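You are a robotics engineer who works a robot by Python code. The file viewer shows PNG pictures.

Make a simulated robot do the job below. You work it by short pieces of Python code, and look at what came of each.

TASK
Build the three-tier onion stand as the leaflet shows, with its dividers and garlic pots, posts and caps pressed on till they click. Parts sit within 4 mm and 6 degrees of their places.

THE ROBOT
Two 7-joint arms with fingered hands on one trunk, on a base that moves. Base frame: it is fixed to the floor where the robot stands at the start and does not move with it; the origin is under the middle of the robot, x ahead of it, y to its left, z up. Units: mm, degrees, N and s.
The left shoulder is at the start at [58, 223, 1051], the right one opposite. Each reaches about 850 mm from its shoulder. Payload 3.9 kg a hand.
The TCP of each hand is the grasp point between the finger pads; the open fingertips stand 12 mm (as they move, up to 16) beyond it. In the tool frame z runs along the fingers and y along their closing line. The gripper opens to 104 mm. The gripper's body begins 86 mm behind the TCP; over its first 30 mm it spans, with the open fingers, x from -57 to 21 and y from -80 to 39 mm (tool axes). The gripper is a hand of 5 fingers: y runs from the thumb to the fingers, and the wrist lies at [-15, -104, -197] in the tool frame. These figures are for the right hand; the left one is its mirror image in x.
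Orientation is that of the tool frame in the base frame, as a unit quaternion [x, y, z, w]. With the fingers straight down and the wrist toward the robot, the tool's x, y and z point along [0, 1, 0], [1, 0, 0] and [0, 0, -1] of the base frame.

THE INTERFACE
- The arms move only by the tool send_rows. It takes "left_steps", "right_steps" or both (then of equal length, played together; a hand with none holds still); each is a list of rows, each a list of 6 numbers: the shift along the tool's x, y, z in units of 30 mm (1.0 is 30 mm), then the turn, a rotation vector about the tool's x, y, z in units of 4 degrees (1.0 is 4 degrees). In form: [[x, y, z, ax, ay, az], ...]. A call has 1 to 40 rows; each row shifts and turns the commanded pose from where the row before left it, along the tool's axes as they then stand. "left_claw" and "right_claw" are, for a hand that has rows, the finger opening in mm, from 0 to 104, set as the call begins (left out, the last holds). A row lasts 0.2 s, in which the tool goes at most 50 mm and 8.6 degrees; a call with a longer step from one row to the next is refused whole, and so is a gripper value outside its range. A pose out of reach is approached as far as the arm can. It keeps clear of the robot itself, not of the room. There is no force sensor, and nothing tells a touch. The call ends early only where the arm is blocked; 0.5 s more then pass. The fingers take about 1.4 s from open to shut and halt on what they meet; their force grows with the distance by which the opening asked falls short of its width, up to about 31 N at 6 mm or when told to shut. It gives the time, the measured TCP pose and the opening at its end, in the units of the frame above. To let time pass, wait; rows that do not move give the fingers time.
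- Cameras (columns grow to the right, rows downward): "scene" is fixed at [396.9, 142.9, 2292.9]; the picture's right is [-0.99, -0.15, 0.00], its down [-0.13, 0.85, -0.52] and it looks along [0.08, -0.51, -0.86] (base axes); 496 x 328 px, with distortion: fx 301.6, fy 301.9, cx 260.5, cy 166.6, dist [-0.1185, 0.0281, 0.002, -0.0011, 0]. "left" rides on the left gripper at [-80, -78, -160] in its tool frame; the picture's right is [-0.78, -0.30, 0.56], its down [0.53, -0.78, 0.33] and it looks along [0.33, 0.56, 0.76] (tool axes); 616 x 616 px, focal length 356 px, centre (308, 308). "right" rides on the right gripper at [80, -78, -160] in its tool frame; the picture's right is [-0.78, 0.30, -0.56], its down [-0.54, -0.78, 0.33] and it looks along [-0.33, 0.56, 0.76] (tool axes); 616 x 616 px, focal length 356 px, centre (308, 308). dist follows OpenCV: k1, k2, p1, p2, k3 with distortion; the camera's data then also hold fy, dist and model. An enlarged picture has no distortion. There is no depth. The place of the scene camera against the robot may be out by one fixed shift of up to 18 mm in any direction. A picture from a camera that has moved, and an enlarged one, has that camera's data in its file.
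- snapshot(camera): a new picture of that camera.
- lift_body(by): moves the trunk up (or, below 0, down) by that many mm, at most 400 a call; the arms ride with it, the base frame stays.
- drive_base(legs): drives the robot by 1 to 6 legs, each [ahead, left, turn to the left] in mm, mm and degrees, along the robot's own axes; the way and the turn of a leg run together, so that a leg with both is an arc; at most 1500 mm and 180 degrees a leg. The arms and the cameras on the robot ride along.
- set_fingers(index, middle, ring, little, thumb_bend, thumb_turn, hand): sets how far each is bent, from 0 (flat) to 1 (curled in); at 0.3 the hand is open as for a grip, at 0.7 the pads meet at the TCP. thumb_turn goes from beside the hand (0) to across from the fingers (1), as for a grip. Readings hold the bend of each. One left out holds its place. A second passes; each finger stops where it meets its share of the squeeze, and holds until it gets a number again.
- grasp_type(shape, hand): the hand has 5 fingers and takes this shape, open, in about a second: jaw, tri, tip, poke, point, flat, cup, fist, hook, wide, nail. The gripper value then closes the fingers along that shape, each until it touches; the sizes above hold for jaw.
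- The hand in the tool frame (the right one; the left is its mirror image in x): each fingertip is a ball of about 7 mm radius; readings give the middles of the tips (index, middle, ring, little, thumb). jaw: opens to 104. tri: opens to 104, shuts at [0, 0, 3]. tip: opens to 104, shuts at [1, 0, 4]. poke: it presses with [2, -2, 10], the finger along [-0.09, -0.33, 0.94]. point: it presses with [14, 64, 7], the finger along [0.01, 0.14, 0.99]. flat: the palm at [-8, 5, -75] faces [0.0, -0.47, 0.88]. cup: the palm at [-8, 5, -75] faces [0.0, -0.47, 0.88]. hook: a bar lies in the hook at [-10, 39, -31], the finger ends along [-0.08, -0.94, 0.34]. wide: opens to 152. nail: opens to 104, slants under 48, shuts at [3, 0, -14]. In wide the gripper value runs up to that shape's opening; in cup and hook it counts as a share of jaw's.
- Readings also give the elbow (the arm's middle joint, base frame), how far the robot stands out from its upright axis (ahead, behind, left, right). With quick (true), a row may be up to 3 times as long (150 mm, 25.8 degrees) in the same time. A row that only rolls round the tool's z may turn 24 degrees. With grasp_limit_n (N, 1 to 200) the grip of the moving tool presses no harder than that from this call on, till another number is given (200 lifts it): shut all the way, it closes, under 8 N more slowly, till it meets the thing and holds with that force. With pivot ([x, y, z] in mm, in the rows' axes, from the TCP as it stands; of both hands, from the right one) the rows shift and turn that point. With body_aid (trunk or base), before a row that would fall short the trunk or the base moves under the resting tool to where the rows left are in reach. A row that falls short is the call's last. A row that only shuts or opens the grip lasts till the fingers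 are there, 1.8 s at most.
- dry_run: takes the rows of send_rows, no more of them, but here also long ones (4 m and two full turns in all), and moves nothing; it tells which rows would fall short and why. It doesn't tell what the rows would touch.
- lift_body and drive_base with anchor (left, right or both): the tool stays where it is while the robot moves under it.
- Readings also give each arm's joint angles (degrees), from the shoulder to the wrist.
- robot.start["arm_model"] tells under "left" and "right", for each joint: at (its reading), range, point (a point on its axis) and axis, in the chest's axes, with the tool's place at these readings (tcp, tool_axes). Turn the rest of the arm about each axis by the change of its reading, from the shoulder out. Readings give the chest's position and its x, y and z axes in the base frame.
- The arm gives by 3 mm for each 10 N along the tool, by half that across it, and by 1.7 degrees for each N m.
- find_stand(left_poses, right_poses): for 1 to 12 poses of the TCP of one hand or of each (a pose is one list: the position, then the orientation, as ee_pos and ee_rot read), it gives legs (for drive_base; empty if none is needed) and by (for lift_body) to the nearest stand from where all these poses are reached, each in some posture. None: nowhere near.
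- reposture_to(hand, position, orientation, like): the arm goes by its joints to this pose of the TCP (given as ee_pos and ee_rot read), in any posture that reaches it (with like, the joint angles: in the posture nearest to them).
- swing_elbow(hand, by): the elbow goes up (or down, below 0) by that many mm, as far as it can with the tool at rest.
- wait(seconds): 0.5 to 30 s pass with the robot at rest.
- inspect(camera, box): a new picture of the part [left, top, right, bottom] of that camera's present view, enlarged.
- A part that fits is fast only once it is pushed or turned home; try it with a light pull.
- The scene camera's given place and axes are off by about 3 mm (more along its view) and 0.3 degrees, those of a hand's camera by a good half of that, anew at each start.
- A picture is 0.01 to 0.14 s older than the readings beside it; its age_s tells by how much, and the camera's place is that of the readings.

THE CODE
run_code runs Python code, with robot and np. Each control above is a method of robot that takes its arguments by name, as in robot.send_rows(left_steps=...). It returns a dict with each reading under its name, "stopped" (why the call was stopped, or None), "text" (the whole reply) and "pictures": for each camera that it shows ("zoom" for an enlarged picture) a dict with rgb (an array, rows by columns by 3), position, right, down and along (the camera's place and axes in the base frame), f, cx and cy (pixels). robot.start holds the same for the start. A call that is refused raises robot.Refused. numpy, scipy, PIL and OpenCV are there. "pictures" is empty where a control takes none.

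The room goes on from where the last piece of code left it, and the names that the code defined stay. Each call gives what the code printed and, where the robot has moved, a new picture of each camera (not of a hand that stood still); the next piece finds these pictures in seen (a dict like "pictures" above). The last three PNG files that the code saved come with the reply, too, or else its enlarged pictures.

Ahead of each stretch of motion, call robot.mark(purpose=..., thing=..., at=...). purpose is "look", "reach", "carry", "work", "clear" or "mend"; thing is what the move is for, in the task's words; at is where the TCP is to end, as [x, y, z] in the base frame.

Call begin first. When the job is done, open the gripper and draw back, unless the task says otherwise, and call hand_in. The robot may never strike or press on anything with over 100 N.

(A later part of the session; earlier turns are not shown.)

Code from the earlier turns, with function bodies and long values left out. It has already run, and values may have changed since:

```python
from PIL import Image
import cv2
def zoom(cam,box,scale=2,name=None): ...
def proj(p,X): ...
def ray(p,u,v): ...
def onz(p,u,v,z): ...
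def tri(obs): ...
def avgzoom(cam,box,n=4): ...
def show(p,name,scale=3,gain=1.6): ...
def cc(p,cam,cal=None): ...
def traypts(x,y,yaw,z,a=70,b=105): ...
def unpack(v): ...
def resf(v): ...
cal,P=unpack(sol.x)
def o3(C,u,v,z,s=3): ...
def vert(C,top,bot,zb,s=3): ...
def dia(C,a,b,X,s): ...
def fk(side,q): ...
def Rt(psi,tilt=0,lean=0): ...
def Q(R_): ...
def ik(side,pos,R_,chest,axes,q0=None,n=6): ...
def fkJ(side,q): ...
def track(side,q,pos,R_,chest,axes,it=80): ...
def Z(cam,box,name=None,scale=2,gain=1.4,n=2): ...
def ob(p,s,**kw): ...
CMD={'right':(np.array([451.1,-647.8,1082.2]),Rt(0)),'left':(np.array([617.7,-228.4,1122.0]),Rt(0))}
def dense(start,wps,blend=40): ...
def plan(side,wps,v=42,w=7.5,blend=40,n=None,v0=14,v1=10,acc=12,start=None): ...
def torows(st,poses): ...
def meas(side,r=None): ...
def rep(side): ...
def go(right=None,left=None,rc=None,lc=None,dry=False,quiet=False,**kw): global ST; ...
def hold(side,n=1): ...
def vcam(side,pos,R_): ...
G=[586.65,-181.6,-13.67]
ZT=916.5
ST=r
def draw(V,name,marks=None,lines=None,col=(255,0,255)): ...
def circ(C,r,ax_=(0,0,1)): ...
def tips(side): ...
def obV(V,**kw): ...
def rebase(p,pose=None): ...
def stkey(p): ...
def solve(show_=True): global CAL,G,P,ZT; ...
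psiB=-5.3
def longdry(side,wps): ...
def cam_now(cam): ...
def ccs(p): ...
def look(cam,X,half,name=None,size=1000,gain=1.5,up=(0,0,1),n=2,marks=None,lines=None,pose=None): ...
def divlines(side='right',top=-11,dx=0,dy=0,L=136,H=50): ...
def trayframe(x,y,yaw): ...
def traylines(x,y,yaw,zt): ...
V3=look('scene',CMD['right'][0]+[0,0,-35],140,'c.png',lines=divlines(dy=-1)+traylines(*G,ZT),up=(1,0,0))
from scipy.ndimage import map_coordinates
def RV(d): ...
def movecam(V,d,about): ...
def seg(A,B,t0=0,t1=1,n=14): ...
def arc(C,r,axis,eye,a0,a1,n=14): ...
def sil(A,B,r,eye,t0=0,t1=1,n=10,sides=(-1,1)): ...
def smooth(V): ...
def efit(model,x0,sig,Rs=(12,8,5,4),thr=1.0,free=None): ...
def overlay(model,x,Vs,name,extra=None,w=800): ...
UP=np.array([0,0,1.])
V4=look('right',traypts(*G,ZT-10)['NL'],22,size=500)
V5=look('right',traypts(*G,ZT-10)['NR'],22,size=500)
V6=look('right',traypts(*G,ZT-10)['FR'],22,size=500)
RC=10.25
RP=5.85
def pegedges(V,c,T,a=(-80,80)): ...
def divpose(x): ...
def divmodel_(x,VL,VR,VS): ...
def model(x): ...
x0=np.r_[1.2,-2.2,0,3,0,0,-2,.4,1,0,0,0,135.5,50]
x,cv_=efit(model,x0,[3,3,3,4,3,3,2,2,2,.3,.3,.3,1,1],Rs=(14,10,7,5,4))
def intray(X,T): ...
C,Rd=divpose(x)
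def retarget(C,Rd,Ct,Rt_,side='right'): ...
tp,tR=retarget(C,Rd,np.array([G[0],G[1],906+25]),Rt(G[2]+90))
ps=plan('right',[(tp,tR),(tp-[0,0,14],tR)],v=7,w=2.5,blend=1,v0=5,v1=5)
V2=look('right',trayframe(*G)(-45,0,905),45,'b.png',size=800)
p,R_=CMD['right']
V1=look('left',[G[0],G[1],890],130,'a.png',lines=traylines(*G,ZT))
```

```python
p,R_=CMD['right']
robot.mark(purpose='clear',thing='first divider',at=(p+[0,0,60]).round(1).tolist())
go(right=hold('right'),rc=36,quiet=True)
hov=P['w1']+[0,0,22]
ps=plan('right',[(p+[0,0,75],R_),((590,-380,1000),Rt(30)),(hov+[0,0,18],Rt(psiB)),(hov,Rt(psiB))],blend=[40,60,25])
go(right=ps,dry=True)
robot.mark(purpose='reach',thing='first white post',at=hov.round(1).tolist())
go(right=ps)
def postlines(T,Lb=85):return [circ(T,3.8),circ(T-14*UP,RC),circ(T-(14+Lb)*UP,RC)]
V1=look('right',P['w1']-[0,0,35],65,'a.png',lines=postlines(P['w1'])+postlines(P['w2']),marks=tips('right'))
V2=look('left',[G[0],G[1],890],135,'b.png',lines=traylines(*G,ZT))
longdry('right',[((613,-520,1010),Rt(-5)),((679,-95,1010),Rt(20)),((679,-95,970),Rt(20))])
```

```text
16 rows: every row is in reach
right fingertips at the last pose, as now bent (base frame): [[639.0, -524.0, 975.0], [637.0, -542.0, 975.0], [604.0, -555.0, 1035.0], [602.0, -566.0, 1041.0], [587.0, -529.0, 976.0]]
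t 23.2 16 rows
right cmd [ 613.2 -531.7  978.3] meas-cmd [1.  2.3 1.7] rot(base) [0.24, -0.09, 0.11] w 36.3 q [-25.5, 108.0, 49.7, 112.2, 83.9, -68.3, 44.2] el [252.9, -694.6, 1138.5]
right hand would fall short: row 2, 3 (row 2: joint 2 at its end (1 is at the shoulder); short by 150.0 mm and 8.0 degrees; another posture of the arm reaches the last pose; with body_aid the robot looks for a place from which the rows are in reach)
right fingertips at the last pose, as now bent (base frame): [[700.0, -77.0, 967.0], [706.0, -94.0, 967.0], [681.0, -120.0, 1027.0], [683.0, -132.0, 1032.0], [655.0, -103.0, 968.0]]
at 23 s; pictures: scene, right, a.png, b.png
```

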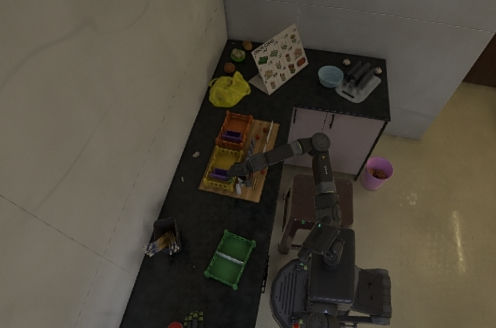

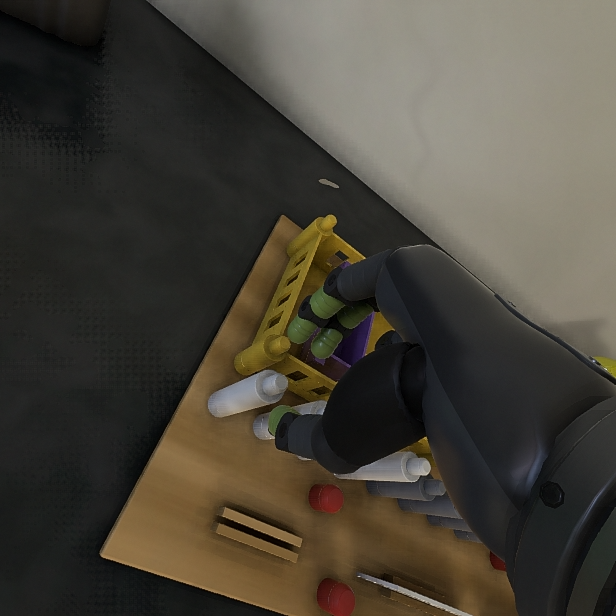

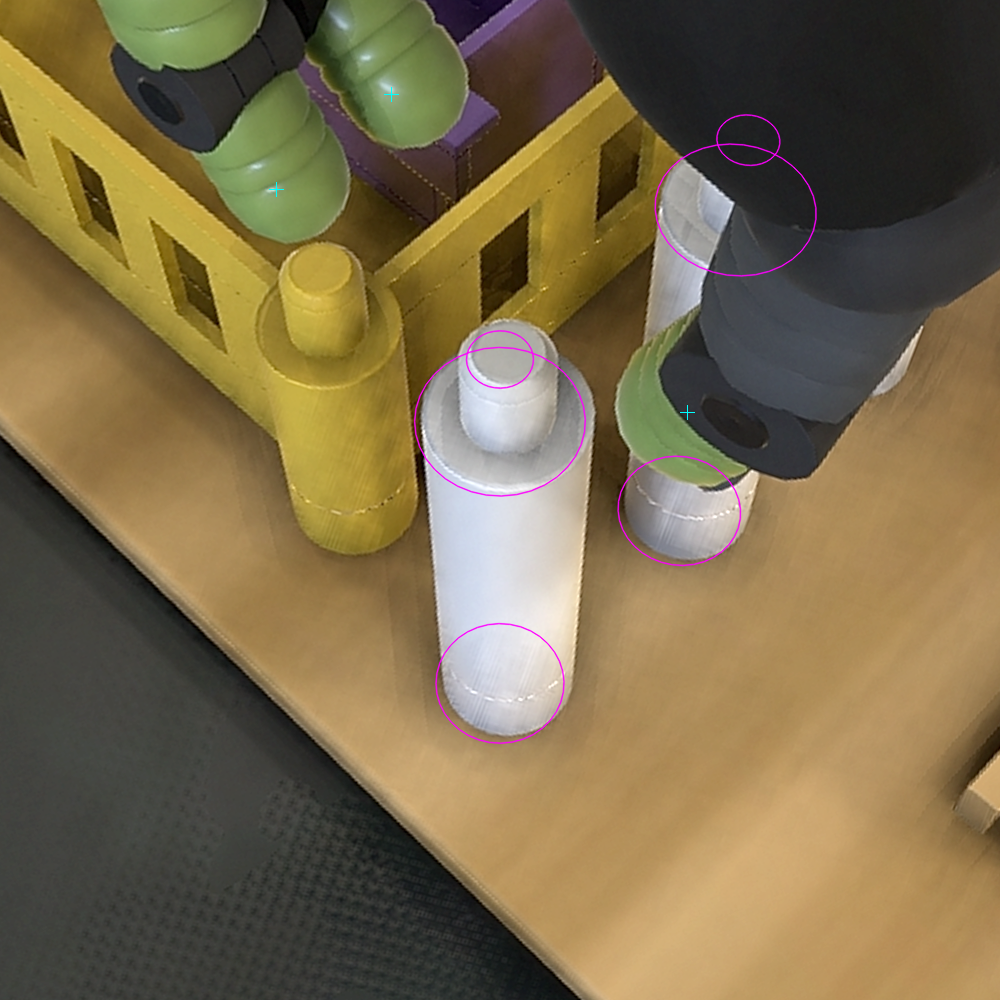

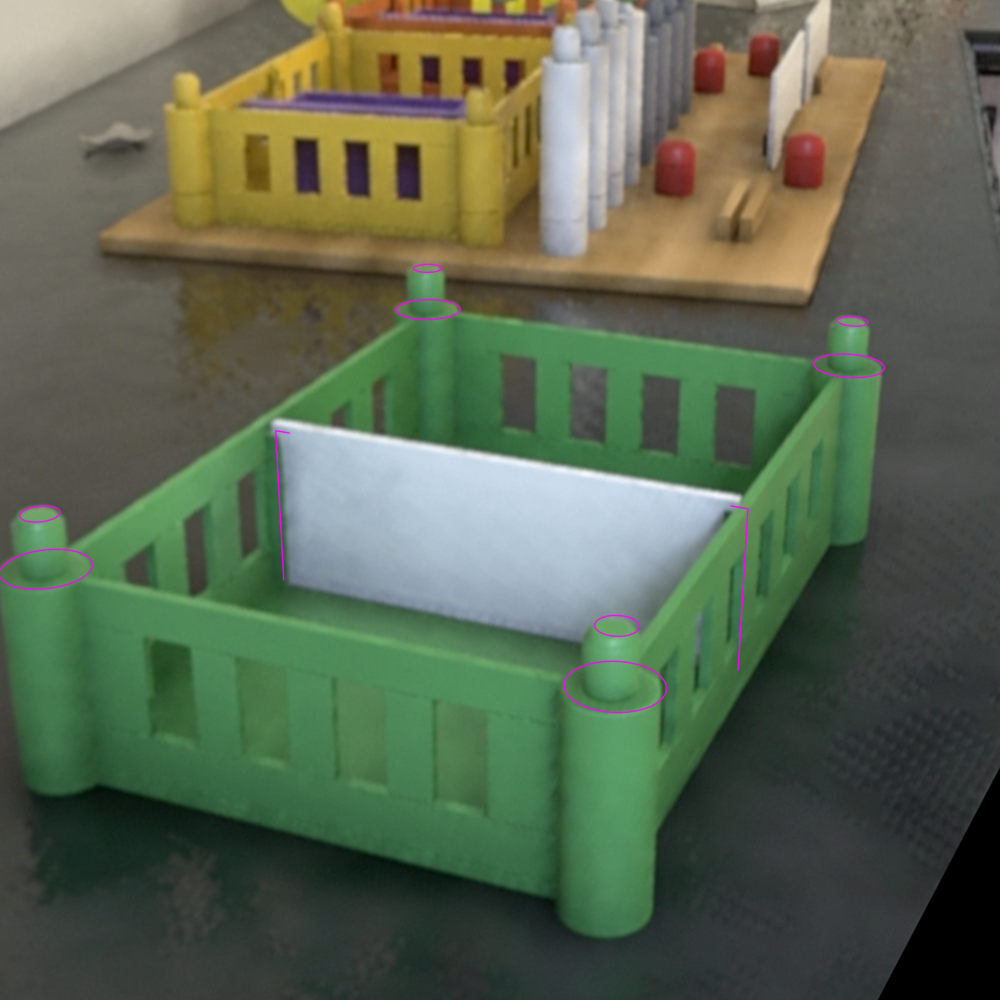

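```python
def postedges(V,c,T,axis,Lb,top=True,t=(0.05,.95),bottom=True):
    e=c['position'];axis=np.array(axis)/np.linalg.norm(axis);S=T-14*axis;B=S-Lb*axis
    L=sil(B,S,RC,e,*t,12)
    if bottom:L.append(arc(B+.5*axis,RC,axis,e,-70,70,10))
    if top:L+=[arc(S,RC,axis,e,-70,70,10)]
    return [(V,c,l) for l in L]
def locate_post(T,Lb,name='a.png'):
    V=look('right',T-[0,0,14+Lb/2-15],62)
    m=lambda x:postedges(V,V,T+x,UP,Lb)
    x,cv_=efit(m,np.zeros(3),[3,3,1.2],Rs=(20,12,8,5,4));print('post offset',x.round(2))
    overlay(m,x,[V],name,w=600);return T+x
T=locate_post(P['w1'],85)
NR=traypts(*G,ZT)['NR']
longdry('right',[((613,-520,1010),Rt(-5)),((NR[0],NR[1],1010),Rt(10)),((NR[0],NR[1],965),Rt(10))])
```

```text
fit: edges found 100%, median 1.1 px
post offset [-0.4 -1.4  0.4]
every row is in reach
right fingertips at the last pose, as now bent (base frame): [[516.0, -252.0, 962.0], [519.0, -270.0, 962.0], [490.0, -291.0, 1022.0], [491.0, -303.0, 1027.0], [467.0, -270.0, 963.0]]
at 23 s; pictures: scene, a.png
```

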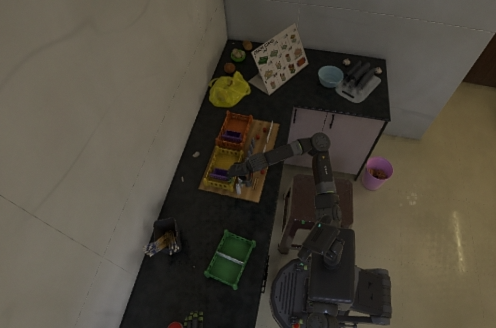

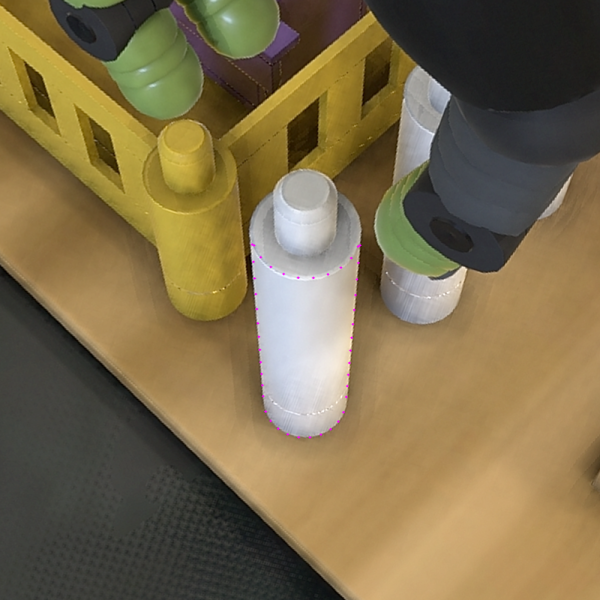

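```python
GOFF=np.array([-0.7,0.3,-22.])   # peg top in the tool frame
def grip_post(T,psi,name):
    R_=Rt(psi);p=T-R_@GOFF
    robot.mark(purpose='reach',thing=name,at=p.round(1).tolist())
    go(right=plan('right',[(p,R_)],v=20,v1=6),rc=32,quiet=True)
    r=go(right=hold('right'),rc=0);print(r['right_fingertips'])
grip_post(T,psiB,'first white post')
V1=look('right',CMD['right'][0]-[0,0,25],65,'a.png',marks=tips('right'),lines=postlines(T))
```

```text
t 25.6 1 rows
right cmd [ 612.6 -532.3  934.7] meas-cmd [0.7 1.  1.1] rot(base) [0.24, -0.09, 0.11] w 16.1 q [-28.6, 106.0, 46.2, 115.1, 78.2, -63.5, 47.3] el [247.3, -697.5, 1124.7]
[[8.9, 13.1, 4.6], [-8.9, 13.7, 2.4], [-24.4, -6.9, -55.1], [-35.9, -7.8, -62.2], [-0.3, -19.0, 3.0]]
at 26 s; pictures: scene, right, a.png
```

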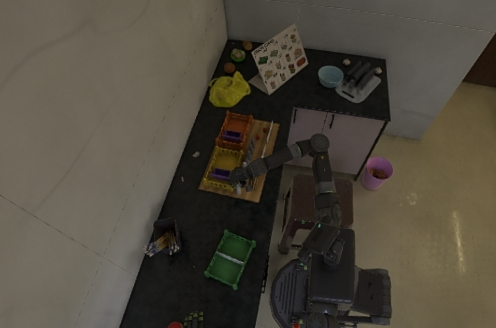

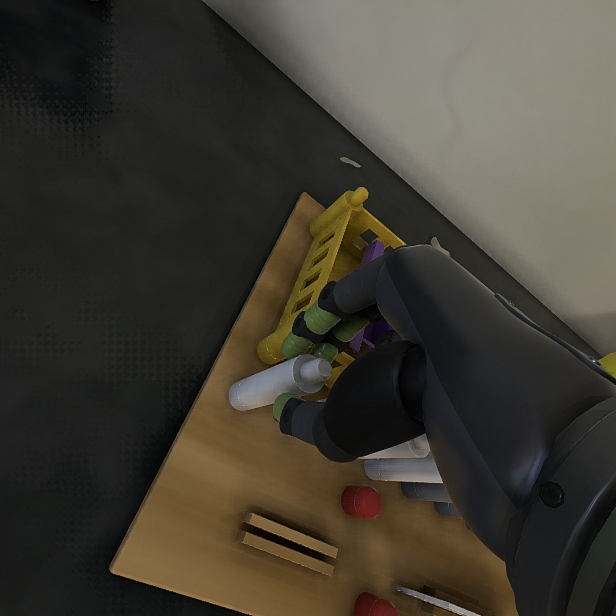

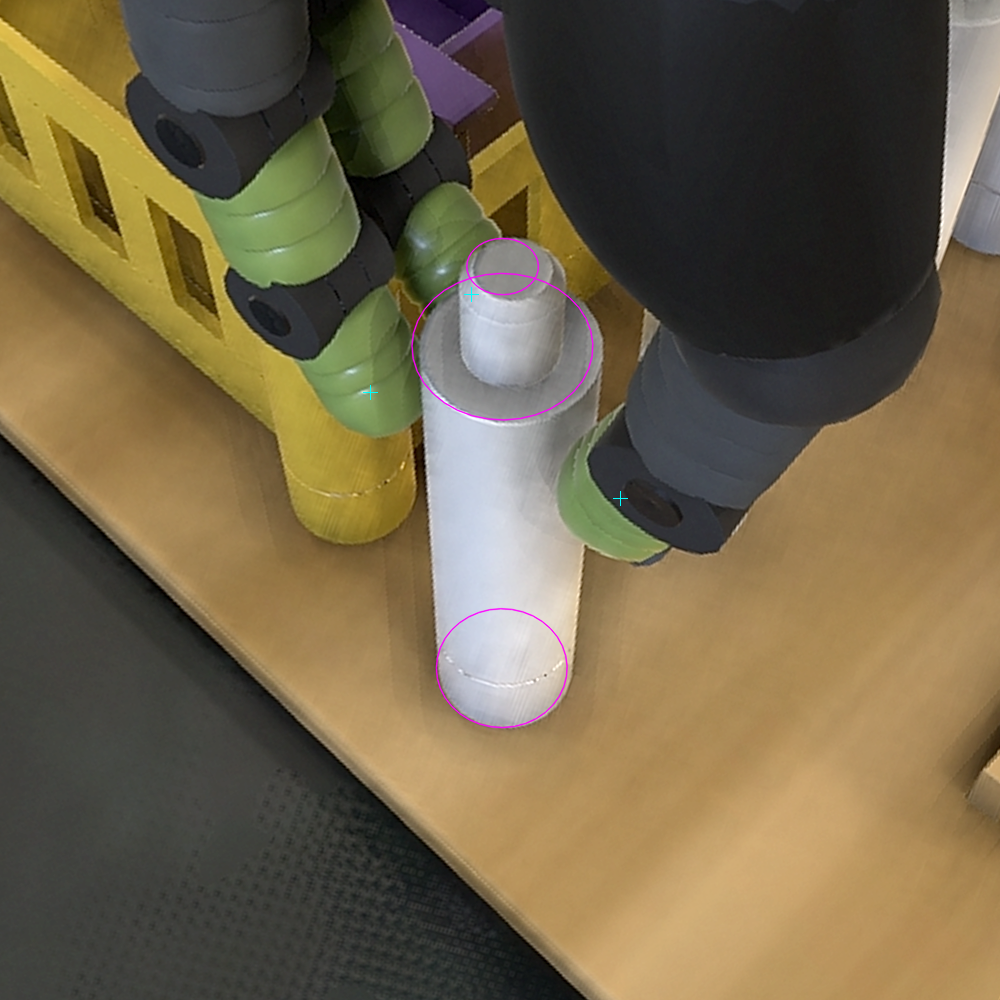

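```python
def carry_post(T,psi,Lb,name,gap=10,via=None,lift=None):
    p,R0_=CMD['right'];R_=Rt(psi);h=T+[0,0,gap+Lb+14]-R_@GOFF
    robot.mark(purpose='carry',thing=name,at=h.round(1).tolist())
    up=p+[0,0,lift or 75]
    wps=[(up,R0_)]+(via or [])+[(h+[0,0,22],R_),(h,R_)]
    ps=plan('right',wps,blend=[45]+[70]*len(via or [])+[22],v0=8)
    r=robot.dry_run(right_steps=torows(CMD['right'],ps))
    if 'every row' not in r['text']:print(r['text']);return False
    go(right=ps);return True
def views(T,Lb,half=None):
    VL=look('left',T+[0,0,Lb/2-5],half or Lb/2+32);VR=look('right',T+[0,0,Lb/2-15],half or 55);return VL,VR
def postpose(x,Lb):
    p,R_=CMD['right'];top=p+R_@GOFF;axis=-R_[:,2]
    Tt=top+x[:3];B=top-(Lb+14)*axis+np.array([x[3],x[4],x[2]]);a=(Tt-B)/np.linalg.norm(Tt-B);return Tt,a,Tt-(Lb+14)*a
def insmodel(VL,VR,T,Lb,VS=None):
    def m(x):
        Tt,a,B=postpose(x,Lb);Tp=T+x[5:8];cr=movecam(VR,np.r_[x[8:11],0,0,0],T)
        E=postedges(VL,VL,Tt,a,Lb,top=False,t=(.04,1-26/Lb))+postedges(VR,cr,Tt,a,Lb,t=(.04,1-35/Lb))
        E+=pegedges(VL,VL,Tp)+[(VL,VL,l) for l in sil(Tp-34*UP,Tp-15*UP,RC,VL['position'],n=5)]
        e=cr['position'];E+=[(VR,cr,l) for l in [arc(Tp-14*UP,RC,UP,e,-85,85,12)]+sil(Tp-34*UP,Tp-15*UP,RC,e,n=5)+[arc(Tp-14*UP,RP,UP,e,-80,80,8)]]
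        return E
    return m
def fit_ins(T,Lb,x0=None,Rs=(24,16,10,6,4),V=None):
    VL,VR=V or views(T,Lb);m=insmodel(VL,VR,T,Lb)
    x,cv_=efit(m,np.zeros(11) if x0 is None else x0,[3,3,1.5,7,7,1.5,1.5,.7,1.5,1.5,1.2],Rs=Rs)
    Tt,a,B=postpose(x,Lb);Tp=T+x[5:8]
    with np.printoptions(precision=2):print('x',x,'\nbottom-peg',B-Tp,'tilt',np.degrees(a[:2]))
    overlay(m,x,[VL,VR],'a.png');return dict(x=x,top=Tt,a=a,B=B,T=Tp,V=(VL,VR))
NR=traypts(*G,ZT)['NR']+[.7,0,0]
if carry_post(NR,20,85,'first white post'):F=fit_ins(NR,85)
```

```text
t 29.2 12 rows
right cmd [ 493.  -265.5 1004.4] meas-cmd [1.5 0.4 1.3] rot(base) [0.13, 0.19, 0.11] w 10.9 q [-23.1, 136.0, 64.8, 134.7, 95.7, -60.3, 69.9] el [318.2, -603.0, 1254.0]
fit: edges found 96%, median 1.1 px
x [ 1.88  3.19 -1.42 -4.9   2.05  0.07 -0.4  -0.18 -0.2   2.5  -1.89] 
bottom-peg [-4.95  2.45  9.01] tilt [3.91 0.66]
at 29 s; pictures: scene, right, a.png
```

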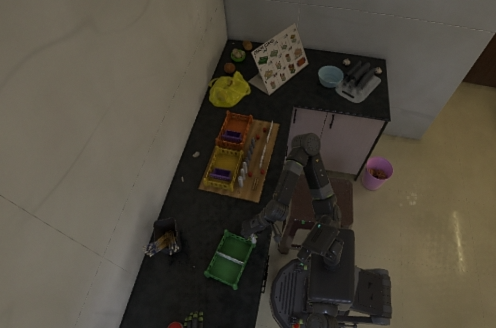

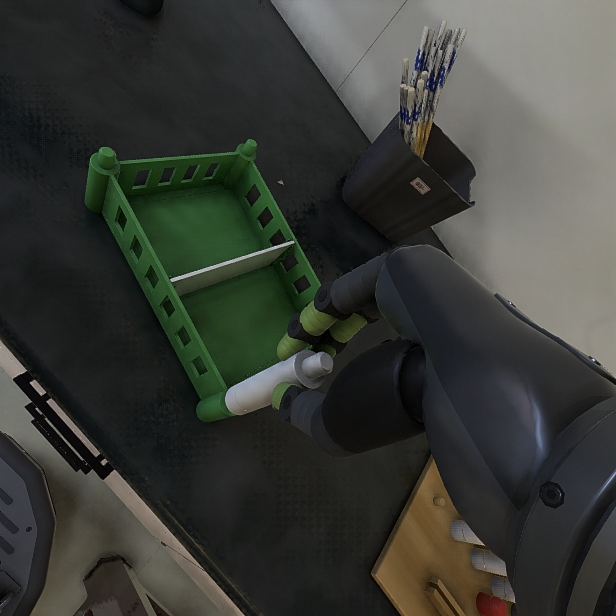

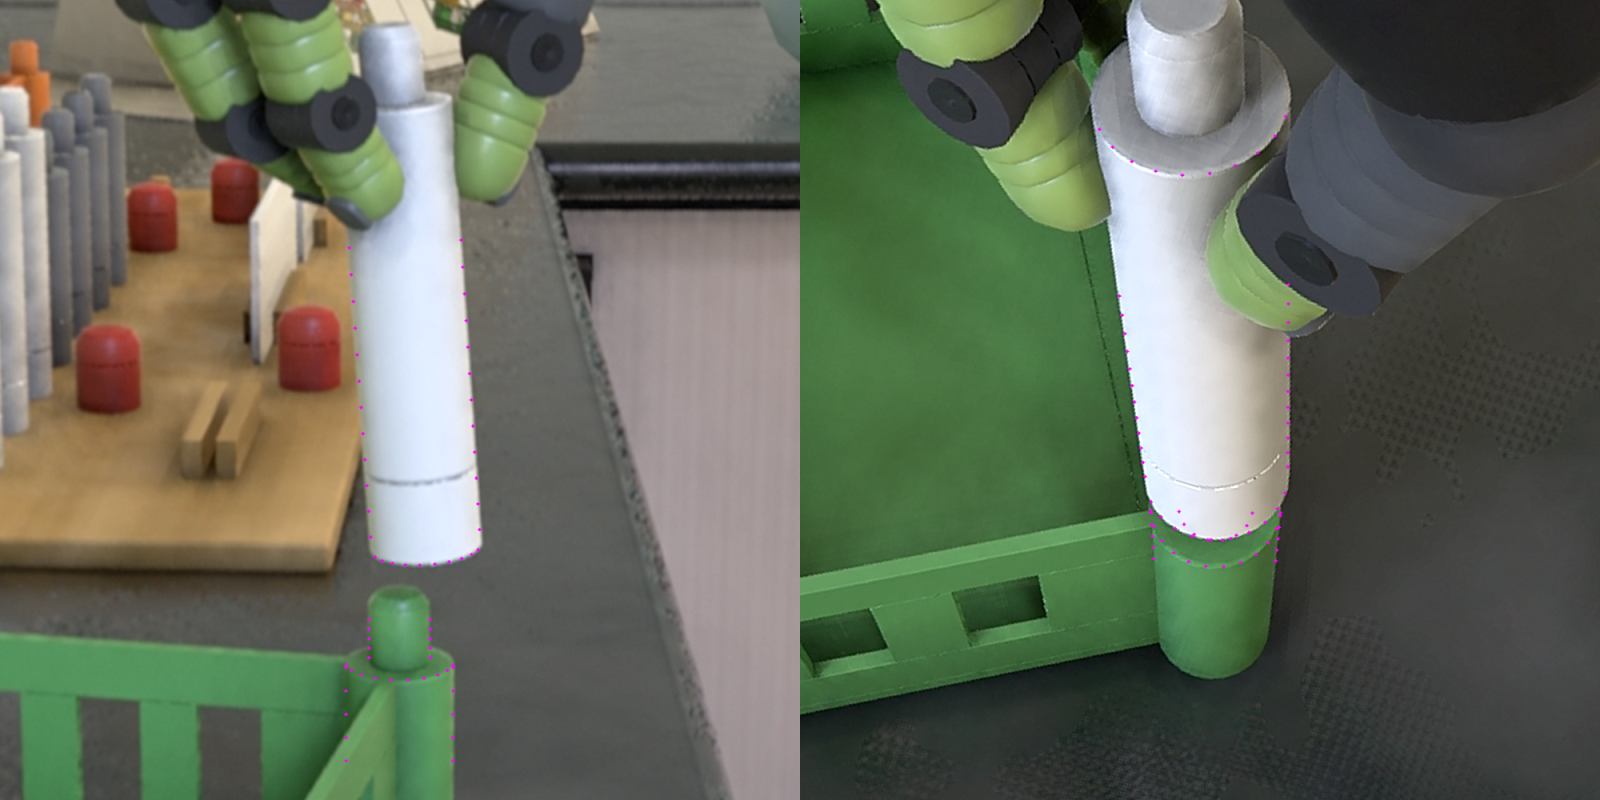

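```python
print(ST['right_fingertips'],ST['right_bend'])
def insmodel(VL,VR,T,Lb,VS=None):
    def m(x):
        Tt,a,B=postpose(x,Lb);Tp=T+x[5:8];cr=movecam(VR,np.r_[x[8:11],0,0,0],T)
        E=postedges(VL,VL,Tt,a,Lb,top=False,t=(.04,1-28/Lb))+postedges(VR,cr,Tt,a,Lb,t=(.04,1-48/Lb))
        E+=pegedges(VL,VL,Tp)+[(VL,VL,l) for l in sil(Tp-34*UP,Tp-15*UP,RC,VL['position'],n=5)]
        e=cr['position'];E+=[(VR,cr,l) for l in [arc(Tp-14*UP,RC,UP,e,-70,70,12)]+sil(Tp-54*UP,Tp-18*UP,RC,e,n=6)]
        return E
    return m
F=fit_ins(NR,85,Rs=(24,16,10,6,4))
V=look('right',CMD['right'][0],35,'b.png',size=700)
```

```text
[[10.3, 11.0, 4.9], [-7.9, 12.4, 3.1], [-24.3, -5.0, -65.4], [-37.4, -4.8, -71.0], [3.0, -14.7, 1.2]] [0.66, 0.66, 1.0, 1.0, 0.64, 1.0]
fit: edges found 98%, median 1.0 px
x [ 1.84  3.17 -1.47 -4.96  1.98  0.03 -0.45 -0.21 -0.23  2.49 -1.95] 
bottom-peg [-4.97  2.43  8.98] tilt [3.93 0.69]
at 29 s; pictures: a.png, b.png
```

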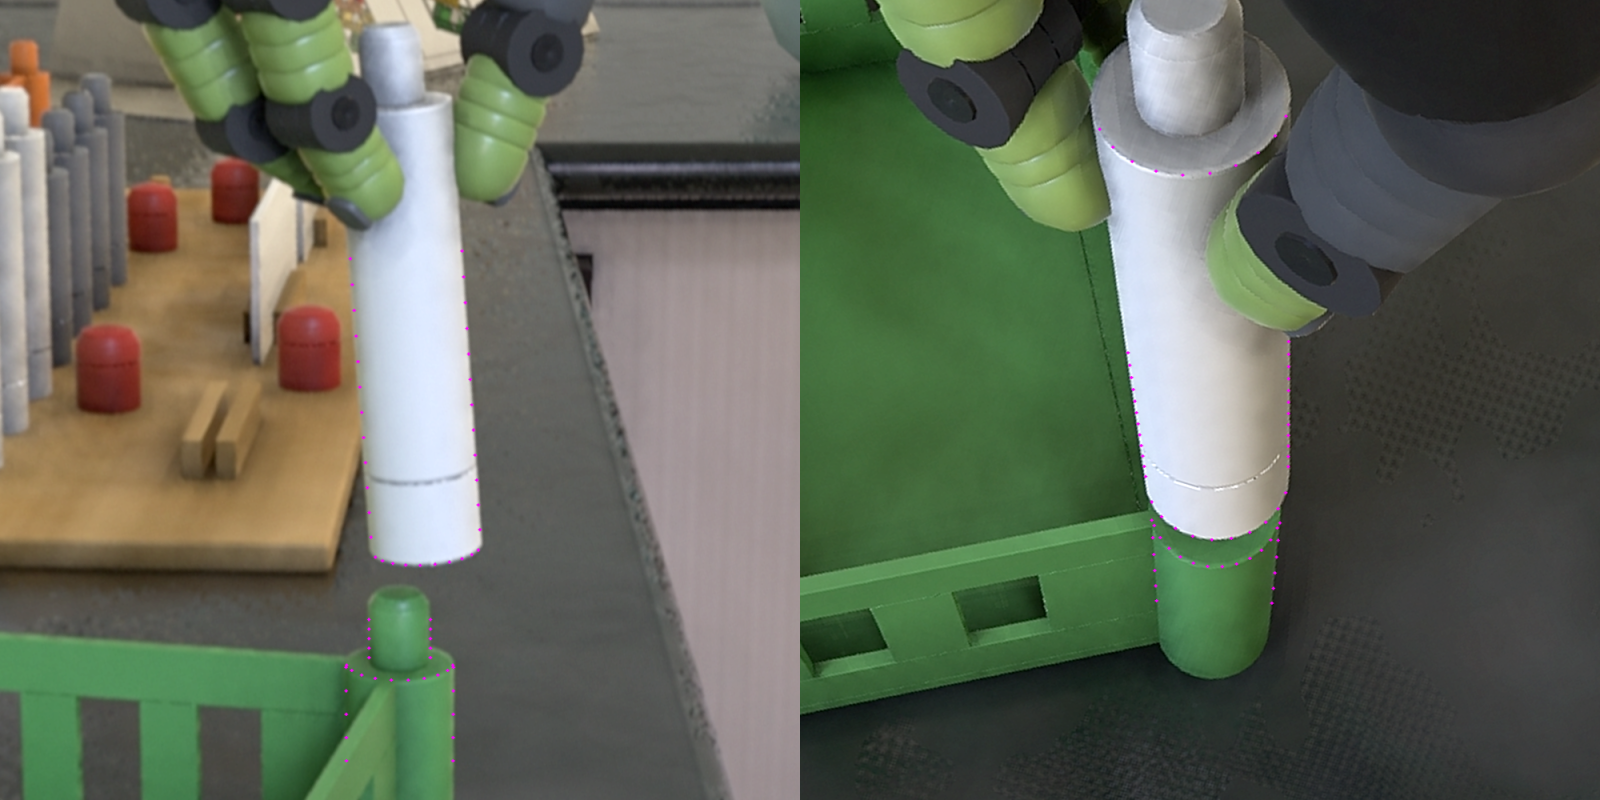

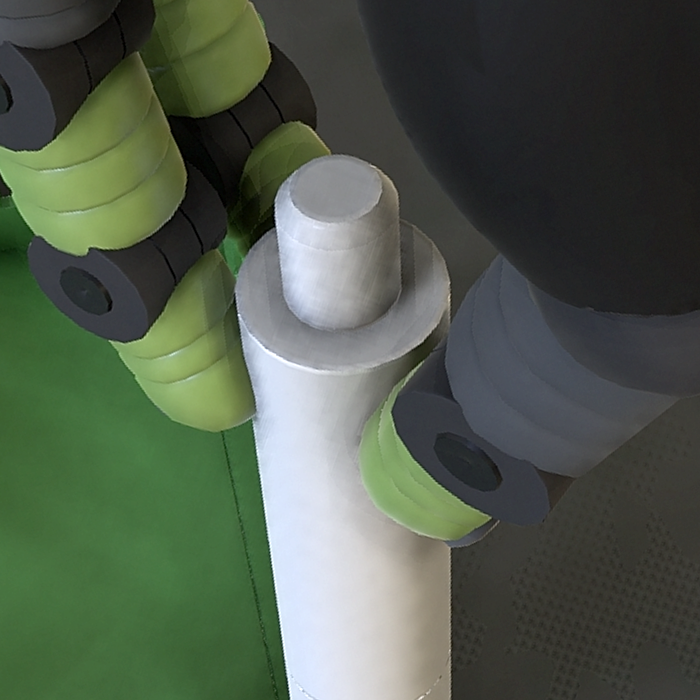

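```python
def align(F,depth=4,side='right'):
    a=F['a'];ax_=np.cross(a,UP);D=cv2.Rodrigues(ax_/max(np.linalg.norm(ax_),1e-9)*np.arccos(np.clip(a@UP,-1,1)))[0]
    p,R_=CMD[side];tp=F['T']+[0,0,3]+D@(p-F['B']);tR=D@R_
    go(right=plan(side,[(tp,tR),(tp-[0,0,3+depth],tR)],v=6,w=2.2,blend=.5,v0=5,v1=4))
def down(d,v=5,side='right',**kw):
    p,R_=CMD[side];go(**{side:plan(side,[(p-[0,0,d],R_)],v=v,v0=v,v1=v)},**kw)
def joint(T,name='a.png',half=30,dz=-4,cams=('left','right')):
    Vs=[look(c,T+[0,0,dz],half,size=600) for c in cams]
    Image.fromarray(np.concatenate([draw(V,None) for V in Vs],1)).save(name);return Vs
robot.mark(purpose='carry',thing='first white post',at=(CMD['right'][0]-[0,0,13]).round(1).tolist())
align(F)
Vs=joint(F['T'])
```

```text
t 30.5 4 rows
right cmd [ 492.6 -268.8  991.6] meas-cmd [1.  1.  2.8] rot(base) [-0.11, 0.16, 0.04] w 11.4 q [-23.4, 134.8, 63.5, 139.0, 87.7, -59.1, 75.4] el [318.9, -608.1, 1250.9]
at 30 s; pictures: scene, right, a.png
```

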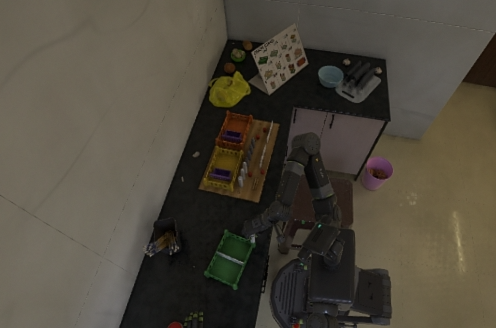

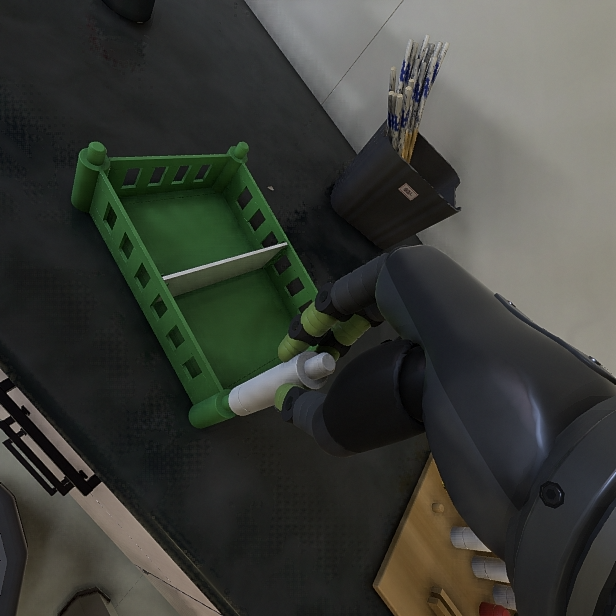

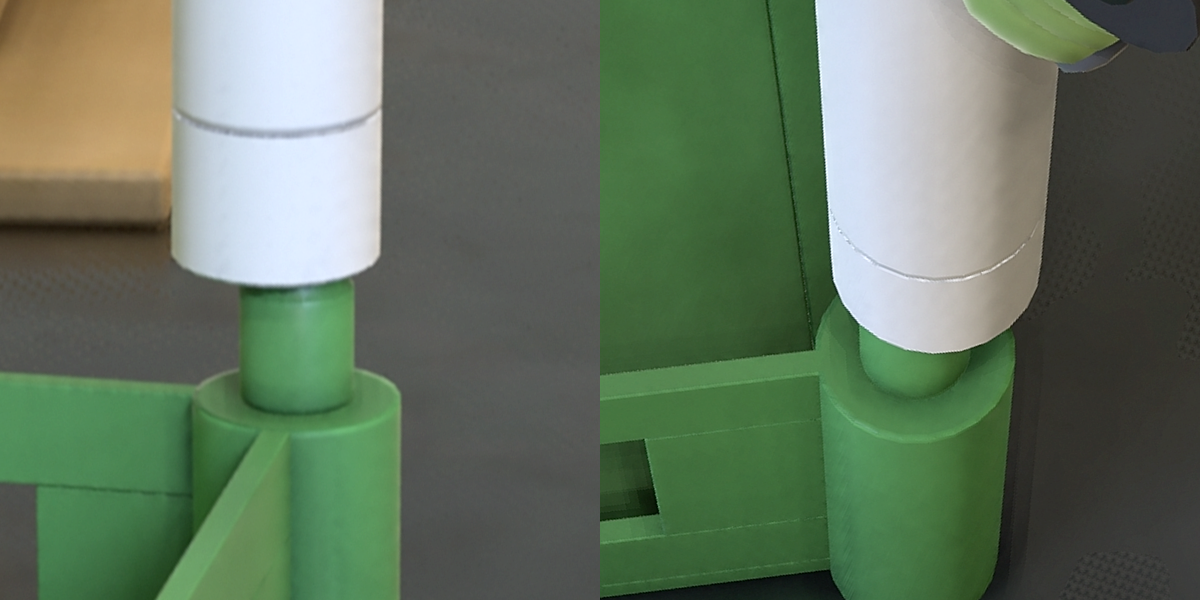

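```python
print(ST['right_fingertips'])
def inhand(F):
    p,R_=CMD['right'];x=F['x'];return R_.T@(F['top']-x[8:11]-p),R_.T@(F['B']-x[8:11]-p)
Fold=F
F=fit_ins(NR,85,x0=np.r_[2,3,2,3,3,0,-.4,-.2,-.2,2.5,0],Rs=(24,16,10,6,4))
print(inhand(F))
```

```text
[[7.3, 11.9, 4.3], [-10.6, 11.4, 2.5], [-24.3, -5.0, -65.4], [-37.4, -4.8, -71.0], [1.3, -13.5, 1.6]]
fit: edges found 81%, median 1.0 px
x [ 1.35  2.04  3.23 -0.13  4.3   0.13  0.08 -0.23  1.03  2.03 -0.25] 
bottom-peg [4.62 1.77 0.75] tilt [-3.07 -2.  ]
(array([ -0.8,   0.8, -25.5]), array([ 1.8,  0.2, 73.5]))
at 30 s; pictures: a.png
```

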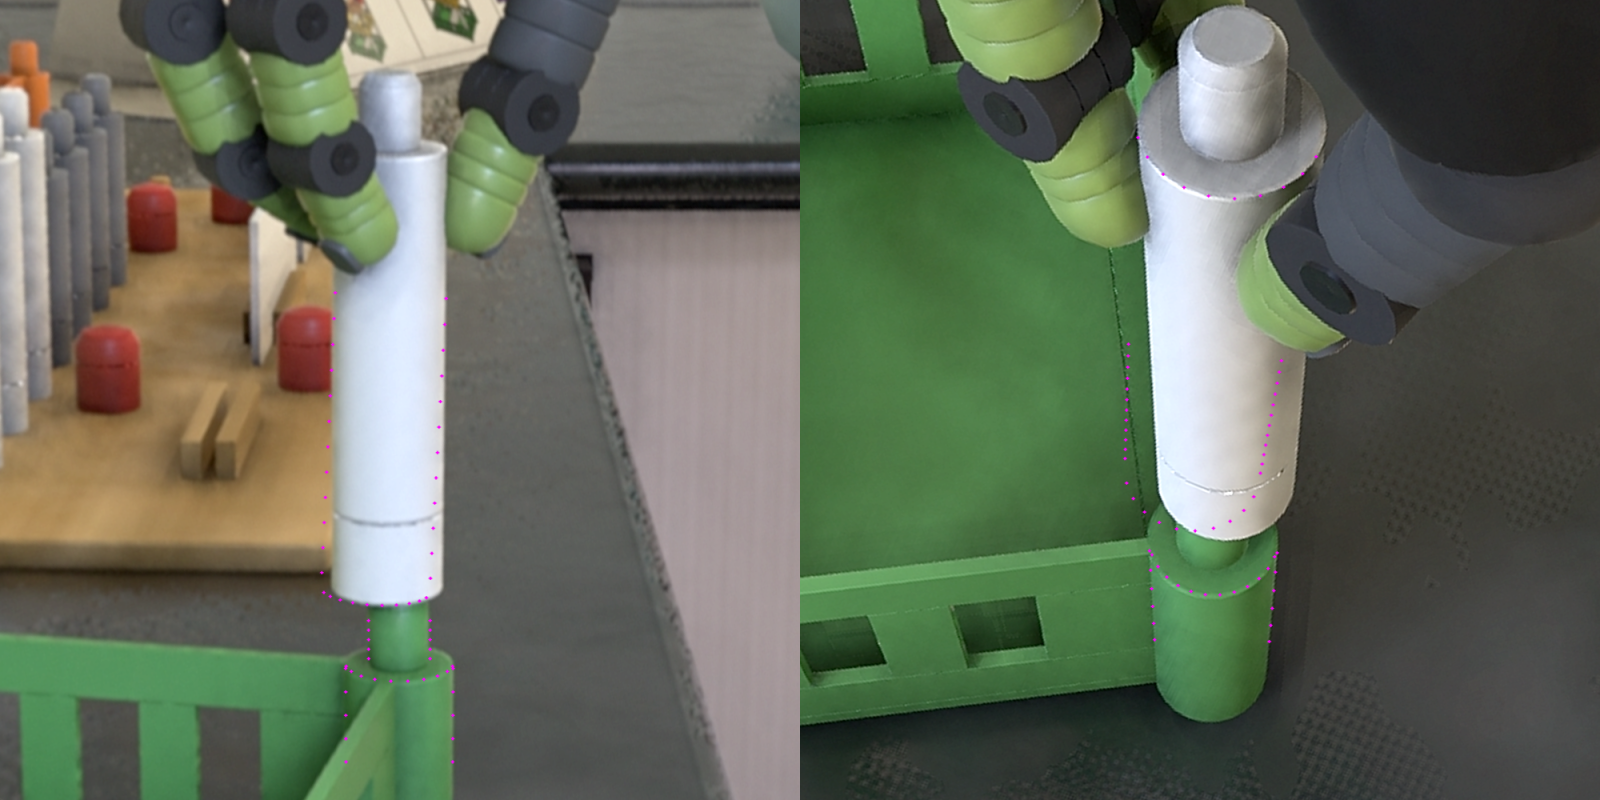

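```python
def escore(model,x):
    s=0
    for V,c,l in model(x):
        uv=proj(c,l);t=np.gradient(uv,axis=0);t/=np.linalg.norm(t,axis=1)[:,None]+1e-9;nn=np.c_[-t[:,1],t[:,0]];im=smooth(V)
        g=lambda q:np.stack([map_coordinates(im[...,k],[q[:,1]-.5,q[:,0]-.5],order=1,mode='nearest') for k in range(3)],-1)
        s+=np.sqrt(np.linalg.norm(g(uv+3*nn)-g(uv-3*nn),axis=1)).sum()
    return s
import io,contextlib
def mfit(model,starts,sig,Rs=(20,12,7,4)):
    res=[]
    for x0 in starts:
        with contextlib.redirect_stdout(io.StringIO()):x,_=efit(model,x0,sig,Rs=Rs)
        res.append((escore(model,x),x))
    res.sort(key=lambda t:-t[0]);print('scores',[int(r[0]) for r in res])
    return efit(model,res[0][1],sig,Rs=(5,4))
def insmodel(VL,VR,T,Lb):
    def pp(x):
        a=np.r_[np.tan(np.radians(x[3:5])),1];a/=np.linalg.norm(a);B=T+x[:3];return B+(Lb+14)*a,a,B
    def m(x):
        Tt,a,B=pp(x);Tp=T+x[5:8];cr=movecam(VR,np.r_[x[8:11],0,0,0],T)
        E=postedges(VL,VL,Tt,a,Lb,top=False,t=(.04,1-28/Lb))+postedges(VR,cr,Tt,a,Lb,t=(.04,1-min(48/Lb,.65)))
        E+=pegedges(VL,VL,Tp)+[(VL,VL,l) for l in sil(Tp-34*UP,Tp-15*UP,RC,VL['position'],n=5)]
        e=cr['position'];E+=[(VR,cr,l) for l in [arc(Tp-14*UP,RC,UP,e,-70,70,12)]+sil(Tp-54*UP,Tp-18*UP,RC,e,n=6)]
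        return E
    return m,pp
def fit_ins(T,Lb,b0=(0,0,10),V=None,spread=3.5,tilt0=(0,0)):
    VL,VR=V or views(T,Lb);m,pp=insmodel(VL,VR,T,Lb);k=np.degrees(1/(Lb-10))
    starts=[np.r_[np.array(b0)+[dx,dy,0],tilt0[0]-dx*k,tilt0[1]-dy*k,0,0,0,0,1,0] for dx,dy in((0,0),(spread,0),(-spread,0),(0,spread),(0,-spread))]
    x,cv_=mfit(m,starts,[5,5,2,4,4,1.5,1.5,.7,1.5,1.5,1.2])
    Tt,a,B=pp(x);Tp=T+x[5:8];F=dict(x=x,top=Tt,a=a,B=B,T=Tp,V=(VL,VR))
    with np.printoptions(precision=2):print('peg',x[5:8],'cam',x[8:11],'bottom-peg',B-Tp,'tilt',x[3:5],'in hand',*inhand(F))
    overlay(m,x,[VL,VR],'a.png',w=700);return F
F=fit_ins(NR,85,b0=(2,-2,0),V=F['V'])
```

```text
scores [992, 990, 886, 698, 682]
fit: edges found 98%, median 0.7 px
peg [0.19 0.77 0.09] cam [ 1.95  2.36 -0.86] bottom-peg [ 2.14 -2.9  -0.45] tilt [-0.53  0.86] in hand [ -0.6    2.04 -25.28] [-1.11 -4.39 73.5 ]
at 30 s; pictures: a.png
```

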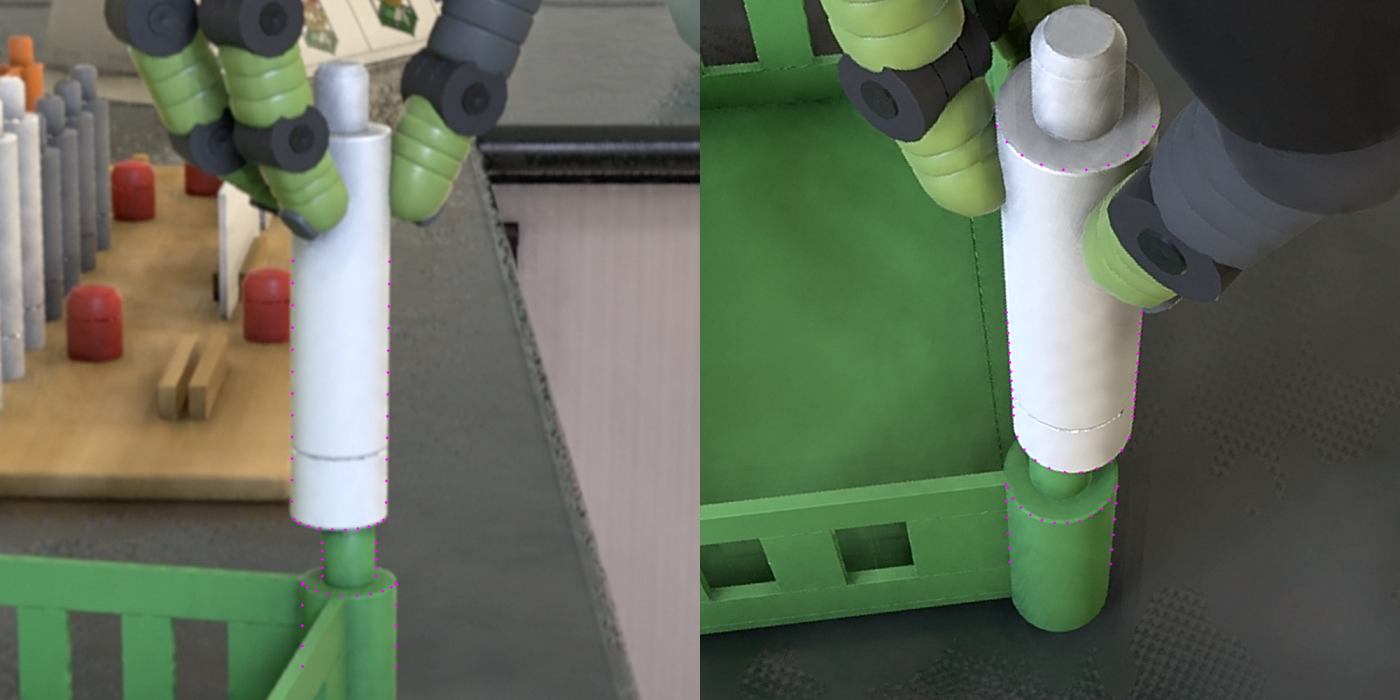

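```python
robot.mark(purpose='mend',thing='first white post',at=(CMD['right'][0]+[-1.5,2,5]).round(1).tolist())
p,R_=CMD['right']
go(right=[(p+[0,0,4],R_),(p+[-1.7,2.3,5],R_)])
F=fit_ins(NR,85,b0=(0,0,2),spread=2.5);print(ST['right_fingertips'])
```

```text
t 31.4 2 rows
right cmd [ 490.9 -266.5  996.6] meas-cmd [-1.1  0.2  2.7] rot(base) [-0.04, 0.26, 0.04] w 11.2 q [-22.7, 135.2, 64.0, 138.9, 89.0, -59.4, 75.4] el [311.0, -606.0, 1255.1]
scores [702, 664, 653, 626, 612]
fit: edges found 91%, median 0.7 px
peg [0.31 0.57 0.04] cam [-0.26  2.17  0.42] bottom-peg [ 1.36 -5.39  3.62] tilt [-0.46  3.77] in hand [ -1.52   5.1  -22.6 ] [-6.71 -3.14 75.92]
[[9.3, 7.8, 2.9], [-15.4, 12.1, 1.7], [-24.6, -4.0, -66.1], [-37.4, -4.8, -71.0], [-0.6, -13.7, 1.9]]
at 31 s; pictures: scene, right, a.png
```

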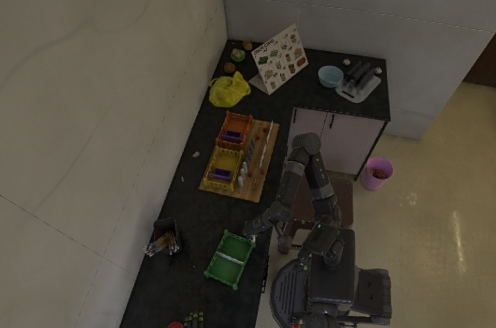

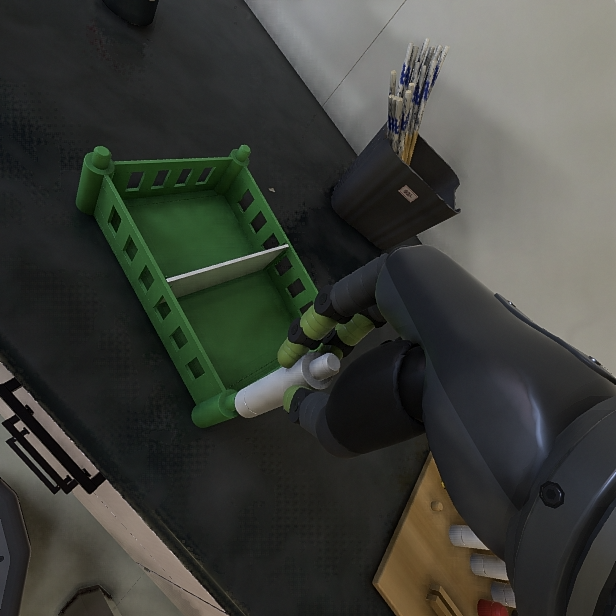

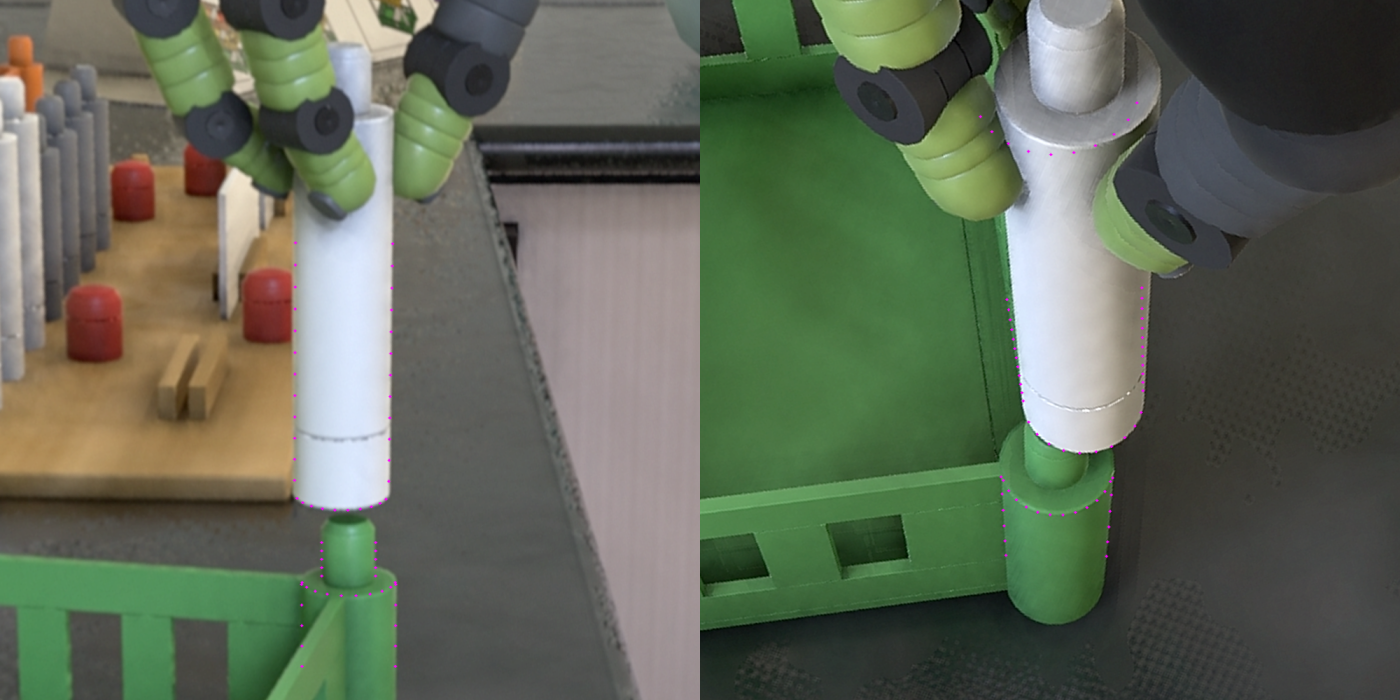

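```python
r=go(right=hold('right',3),rc=0,grasp_limit_n=12)
print(ST['right_fingertips'],ST['right_bend'])
F=fit_ins(NR,85,b0=(1,-4,3),spread=3)
```

```text
t 32.5 3 rows
right cmd [ 490.9 -266.5  996.6] meas-cmd [-1.   0.   2.7] rot(base) [-0.04, 0.26, 0.04] w 12.0 q [-22.7, 135.2, 64.0, 138.9, 89.0, -59.4, 75.3] el [311.0, -606.0, 1255.1]
[[9.4, 8.7, 4.2], [-9.3, 13.1, 3.7], [-24.6, -4.0, -66.1], [-37.4, -4.8, -71.0], [-0.6, -14.9, 3.1]] [0.68, 0.65, 1.0, 1.0, 0.64, 1.0]
scores [1003, 1002, 920, 869, 823]
fit: edges found 95%, median 0.9 px
peg [0.16 0.93 0.31] cam [ 0.86  1.93 -2.25] bottom-peg [ 1.02 -3.44  2.52] tilt [-1.99  1.37] in hand [ -1.6    0.7  -24.87] [-3.79 -3.66 74.01]
at 32 s; pictures: scene, a.png
```

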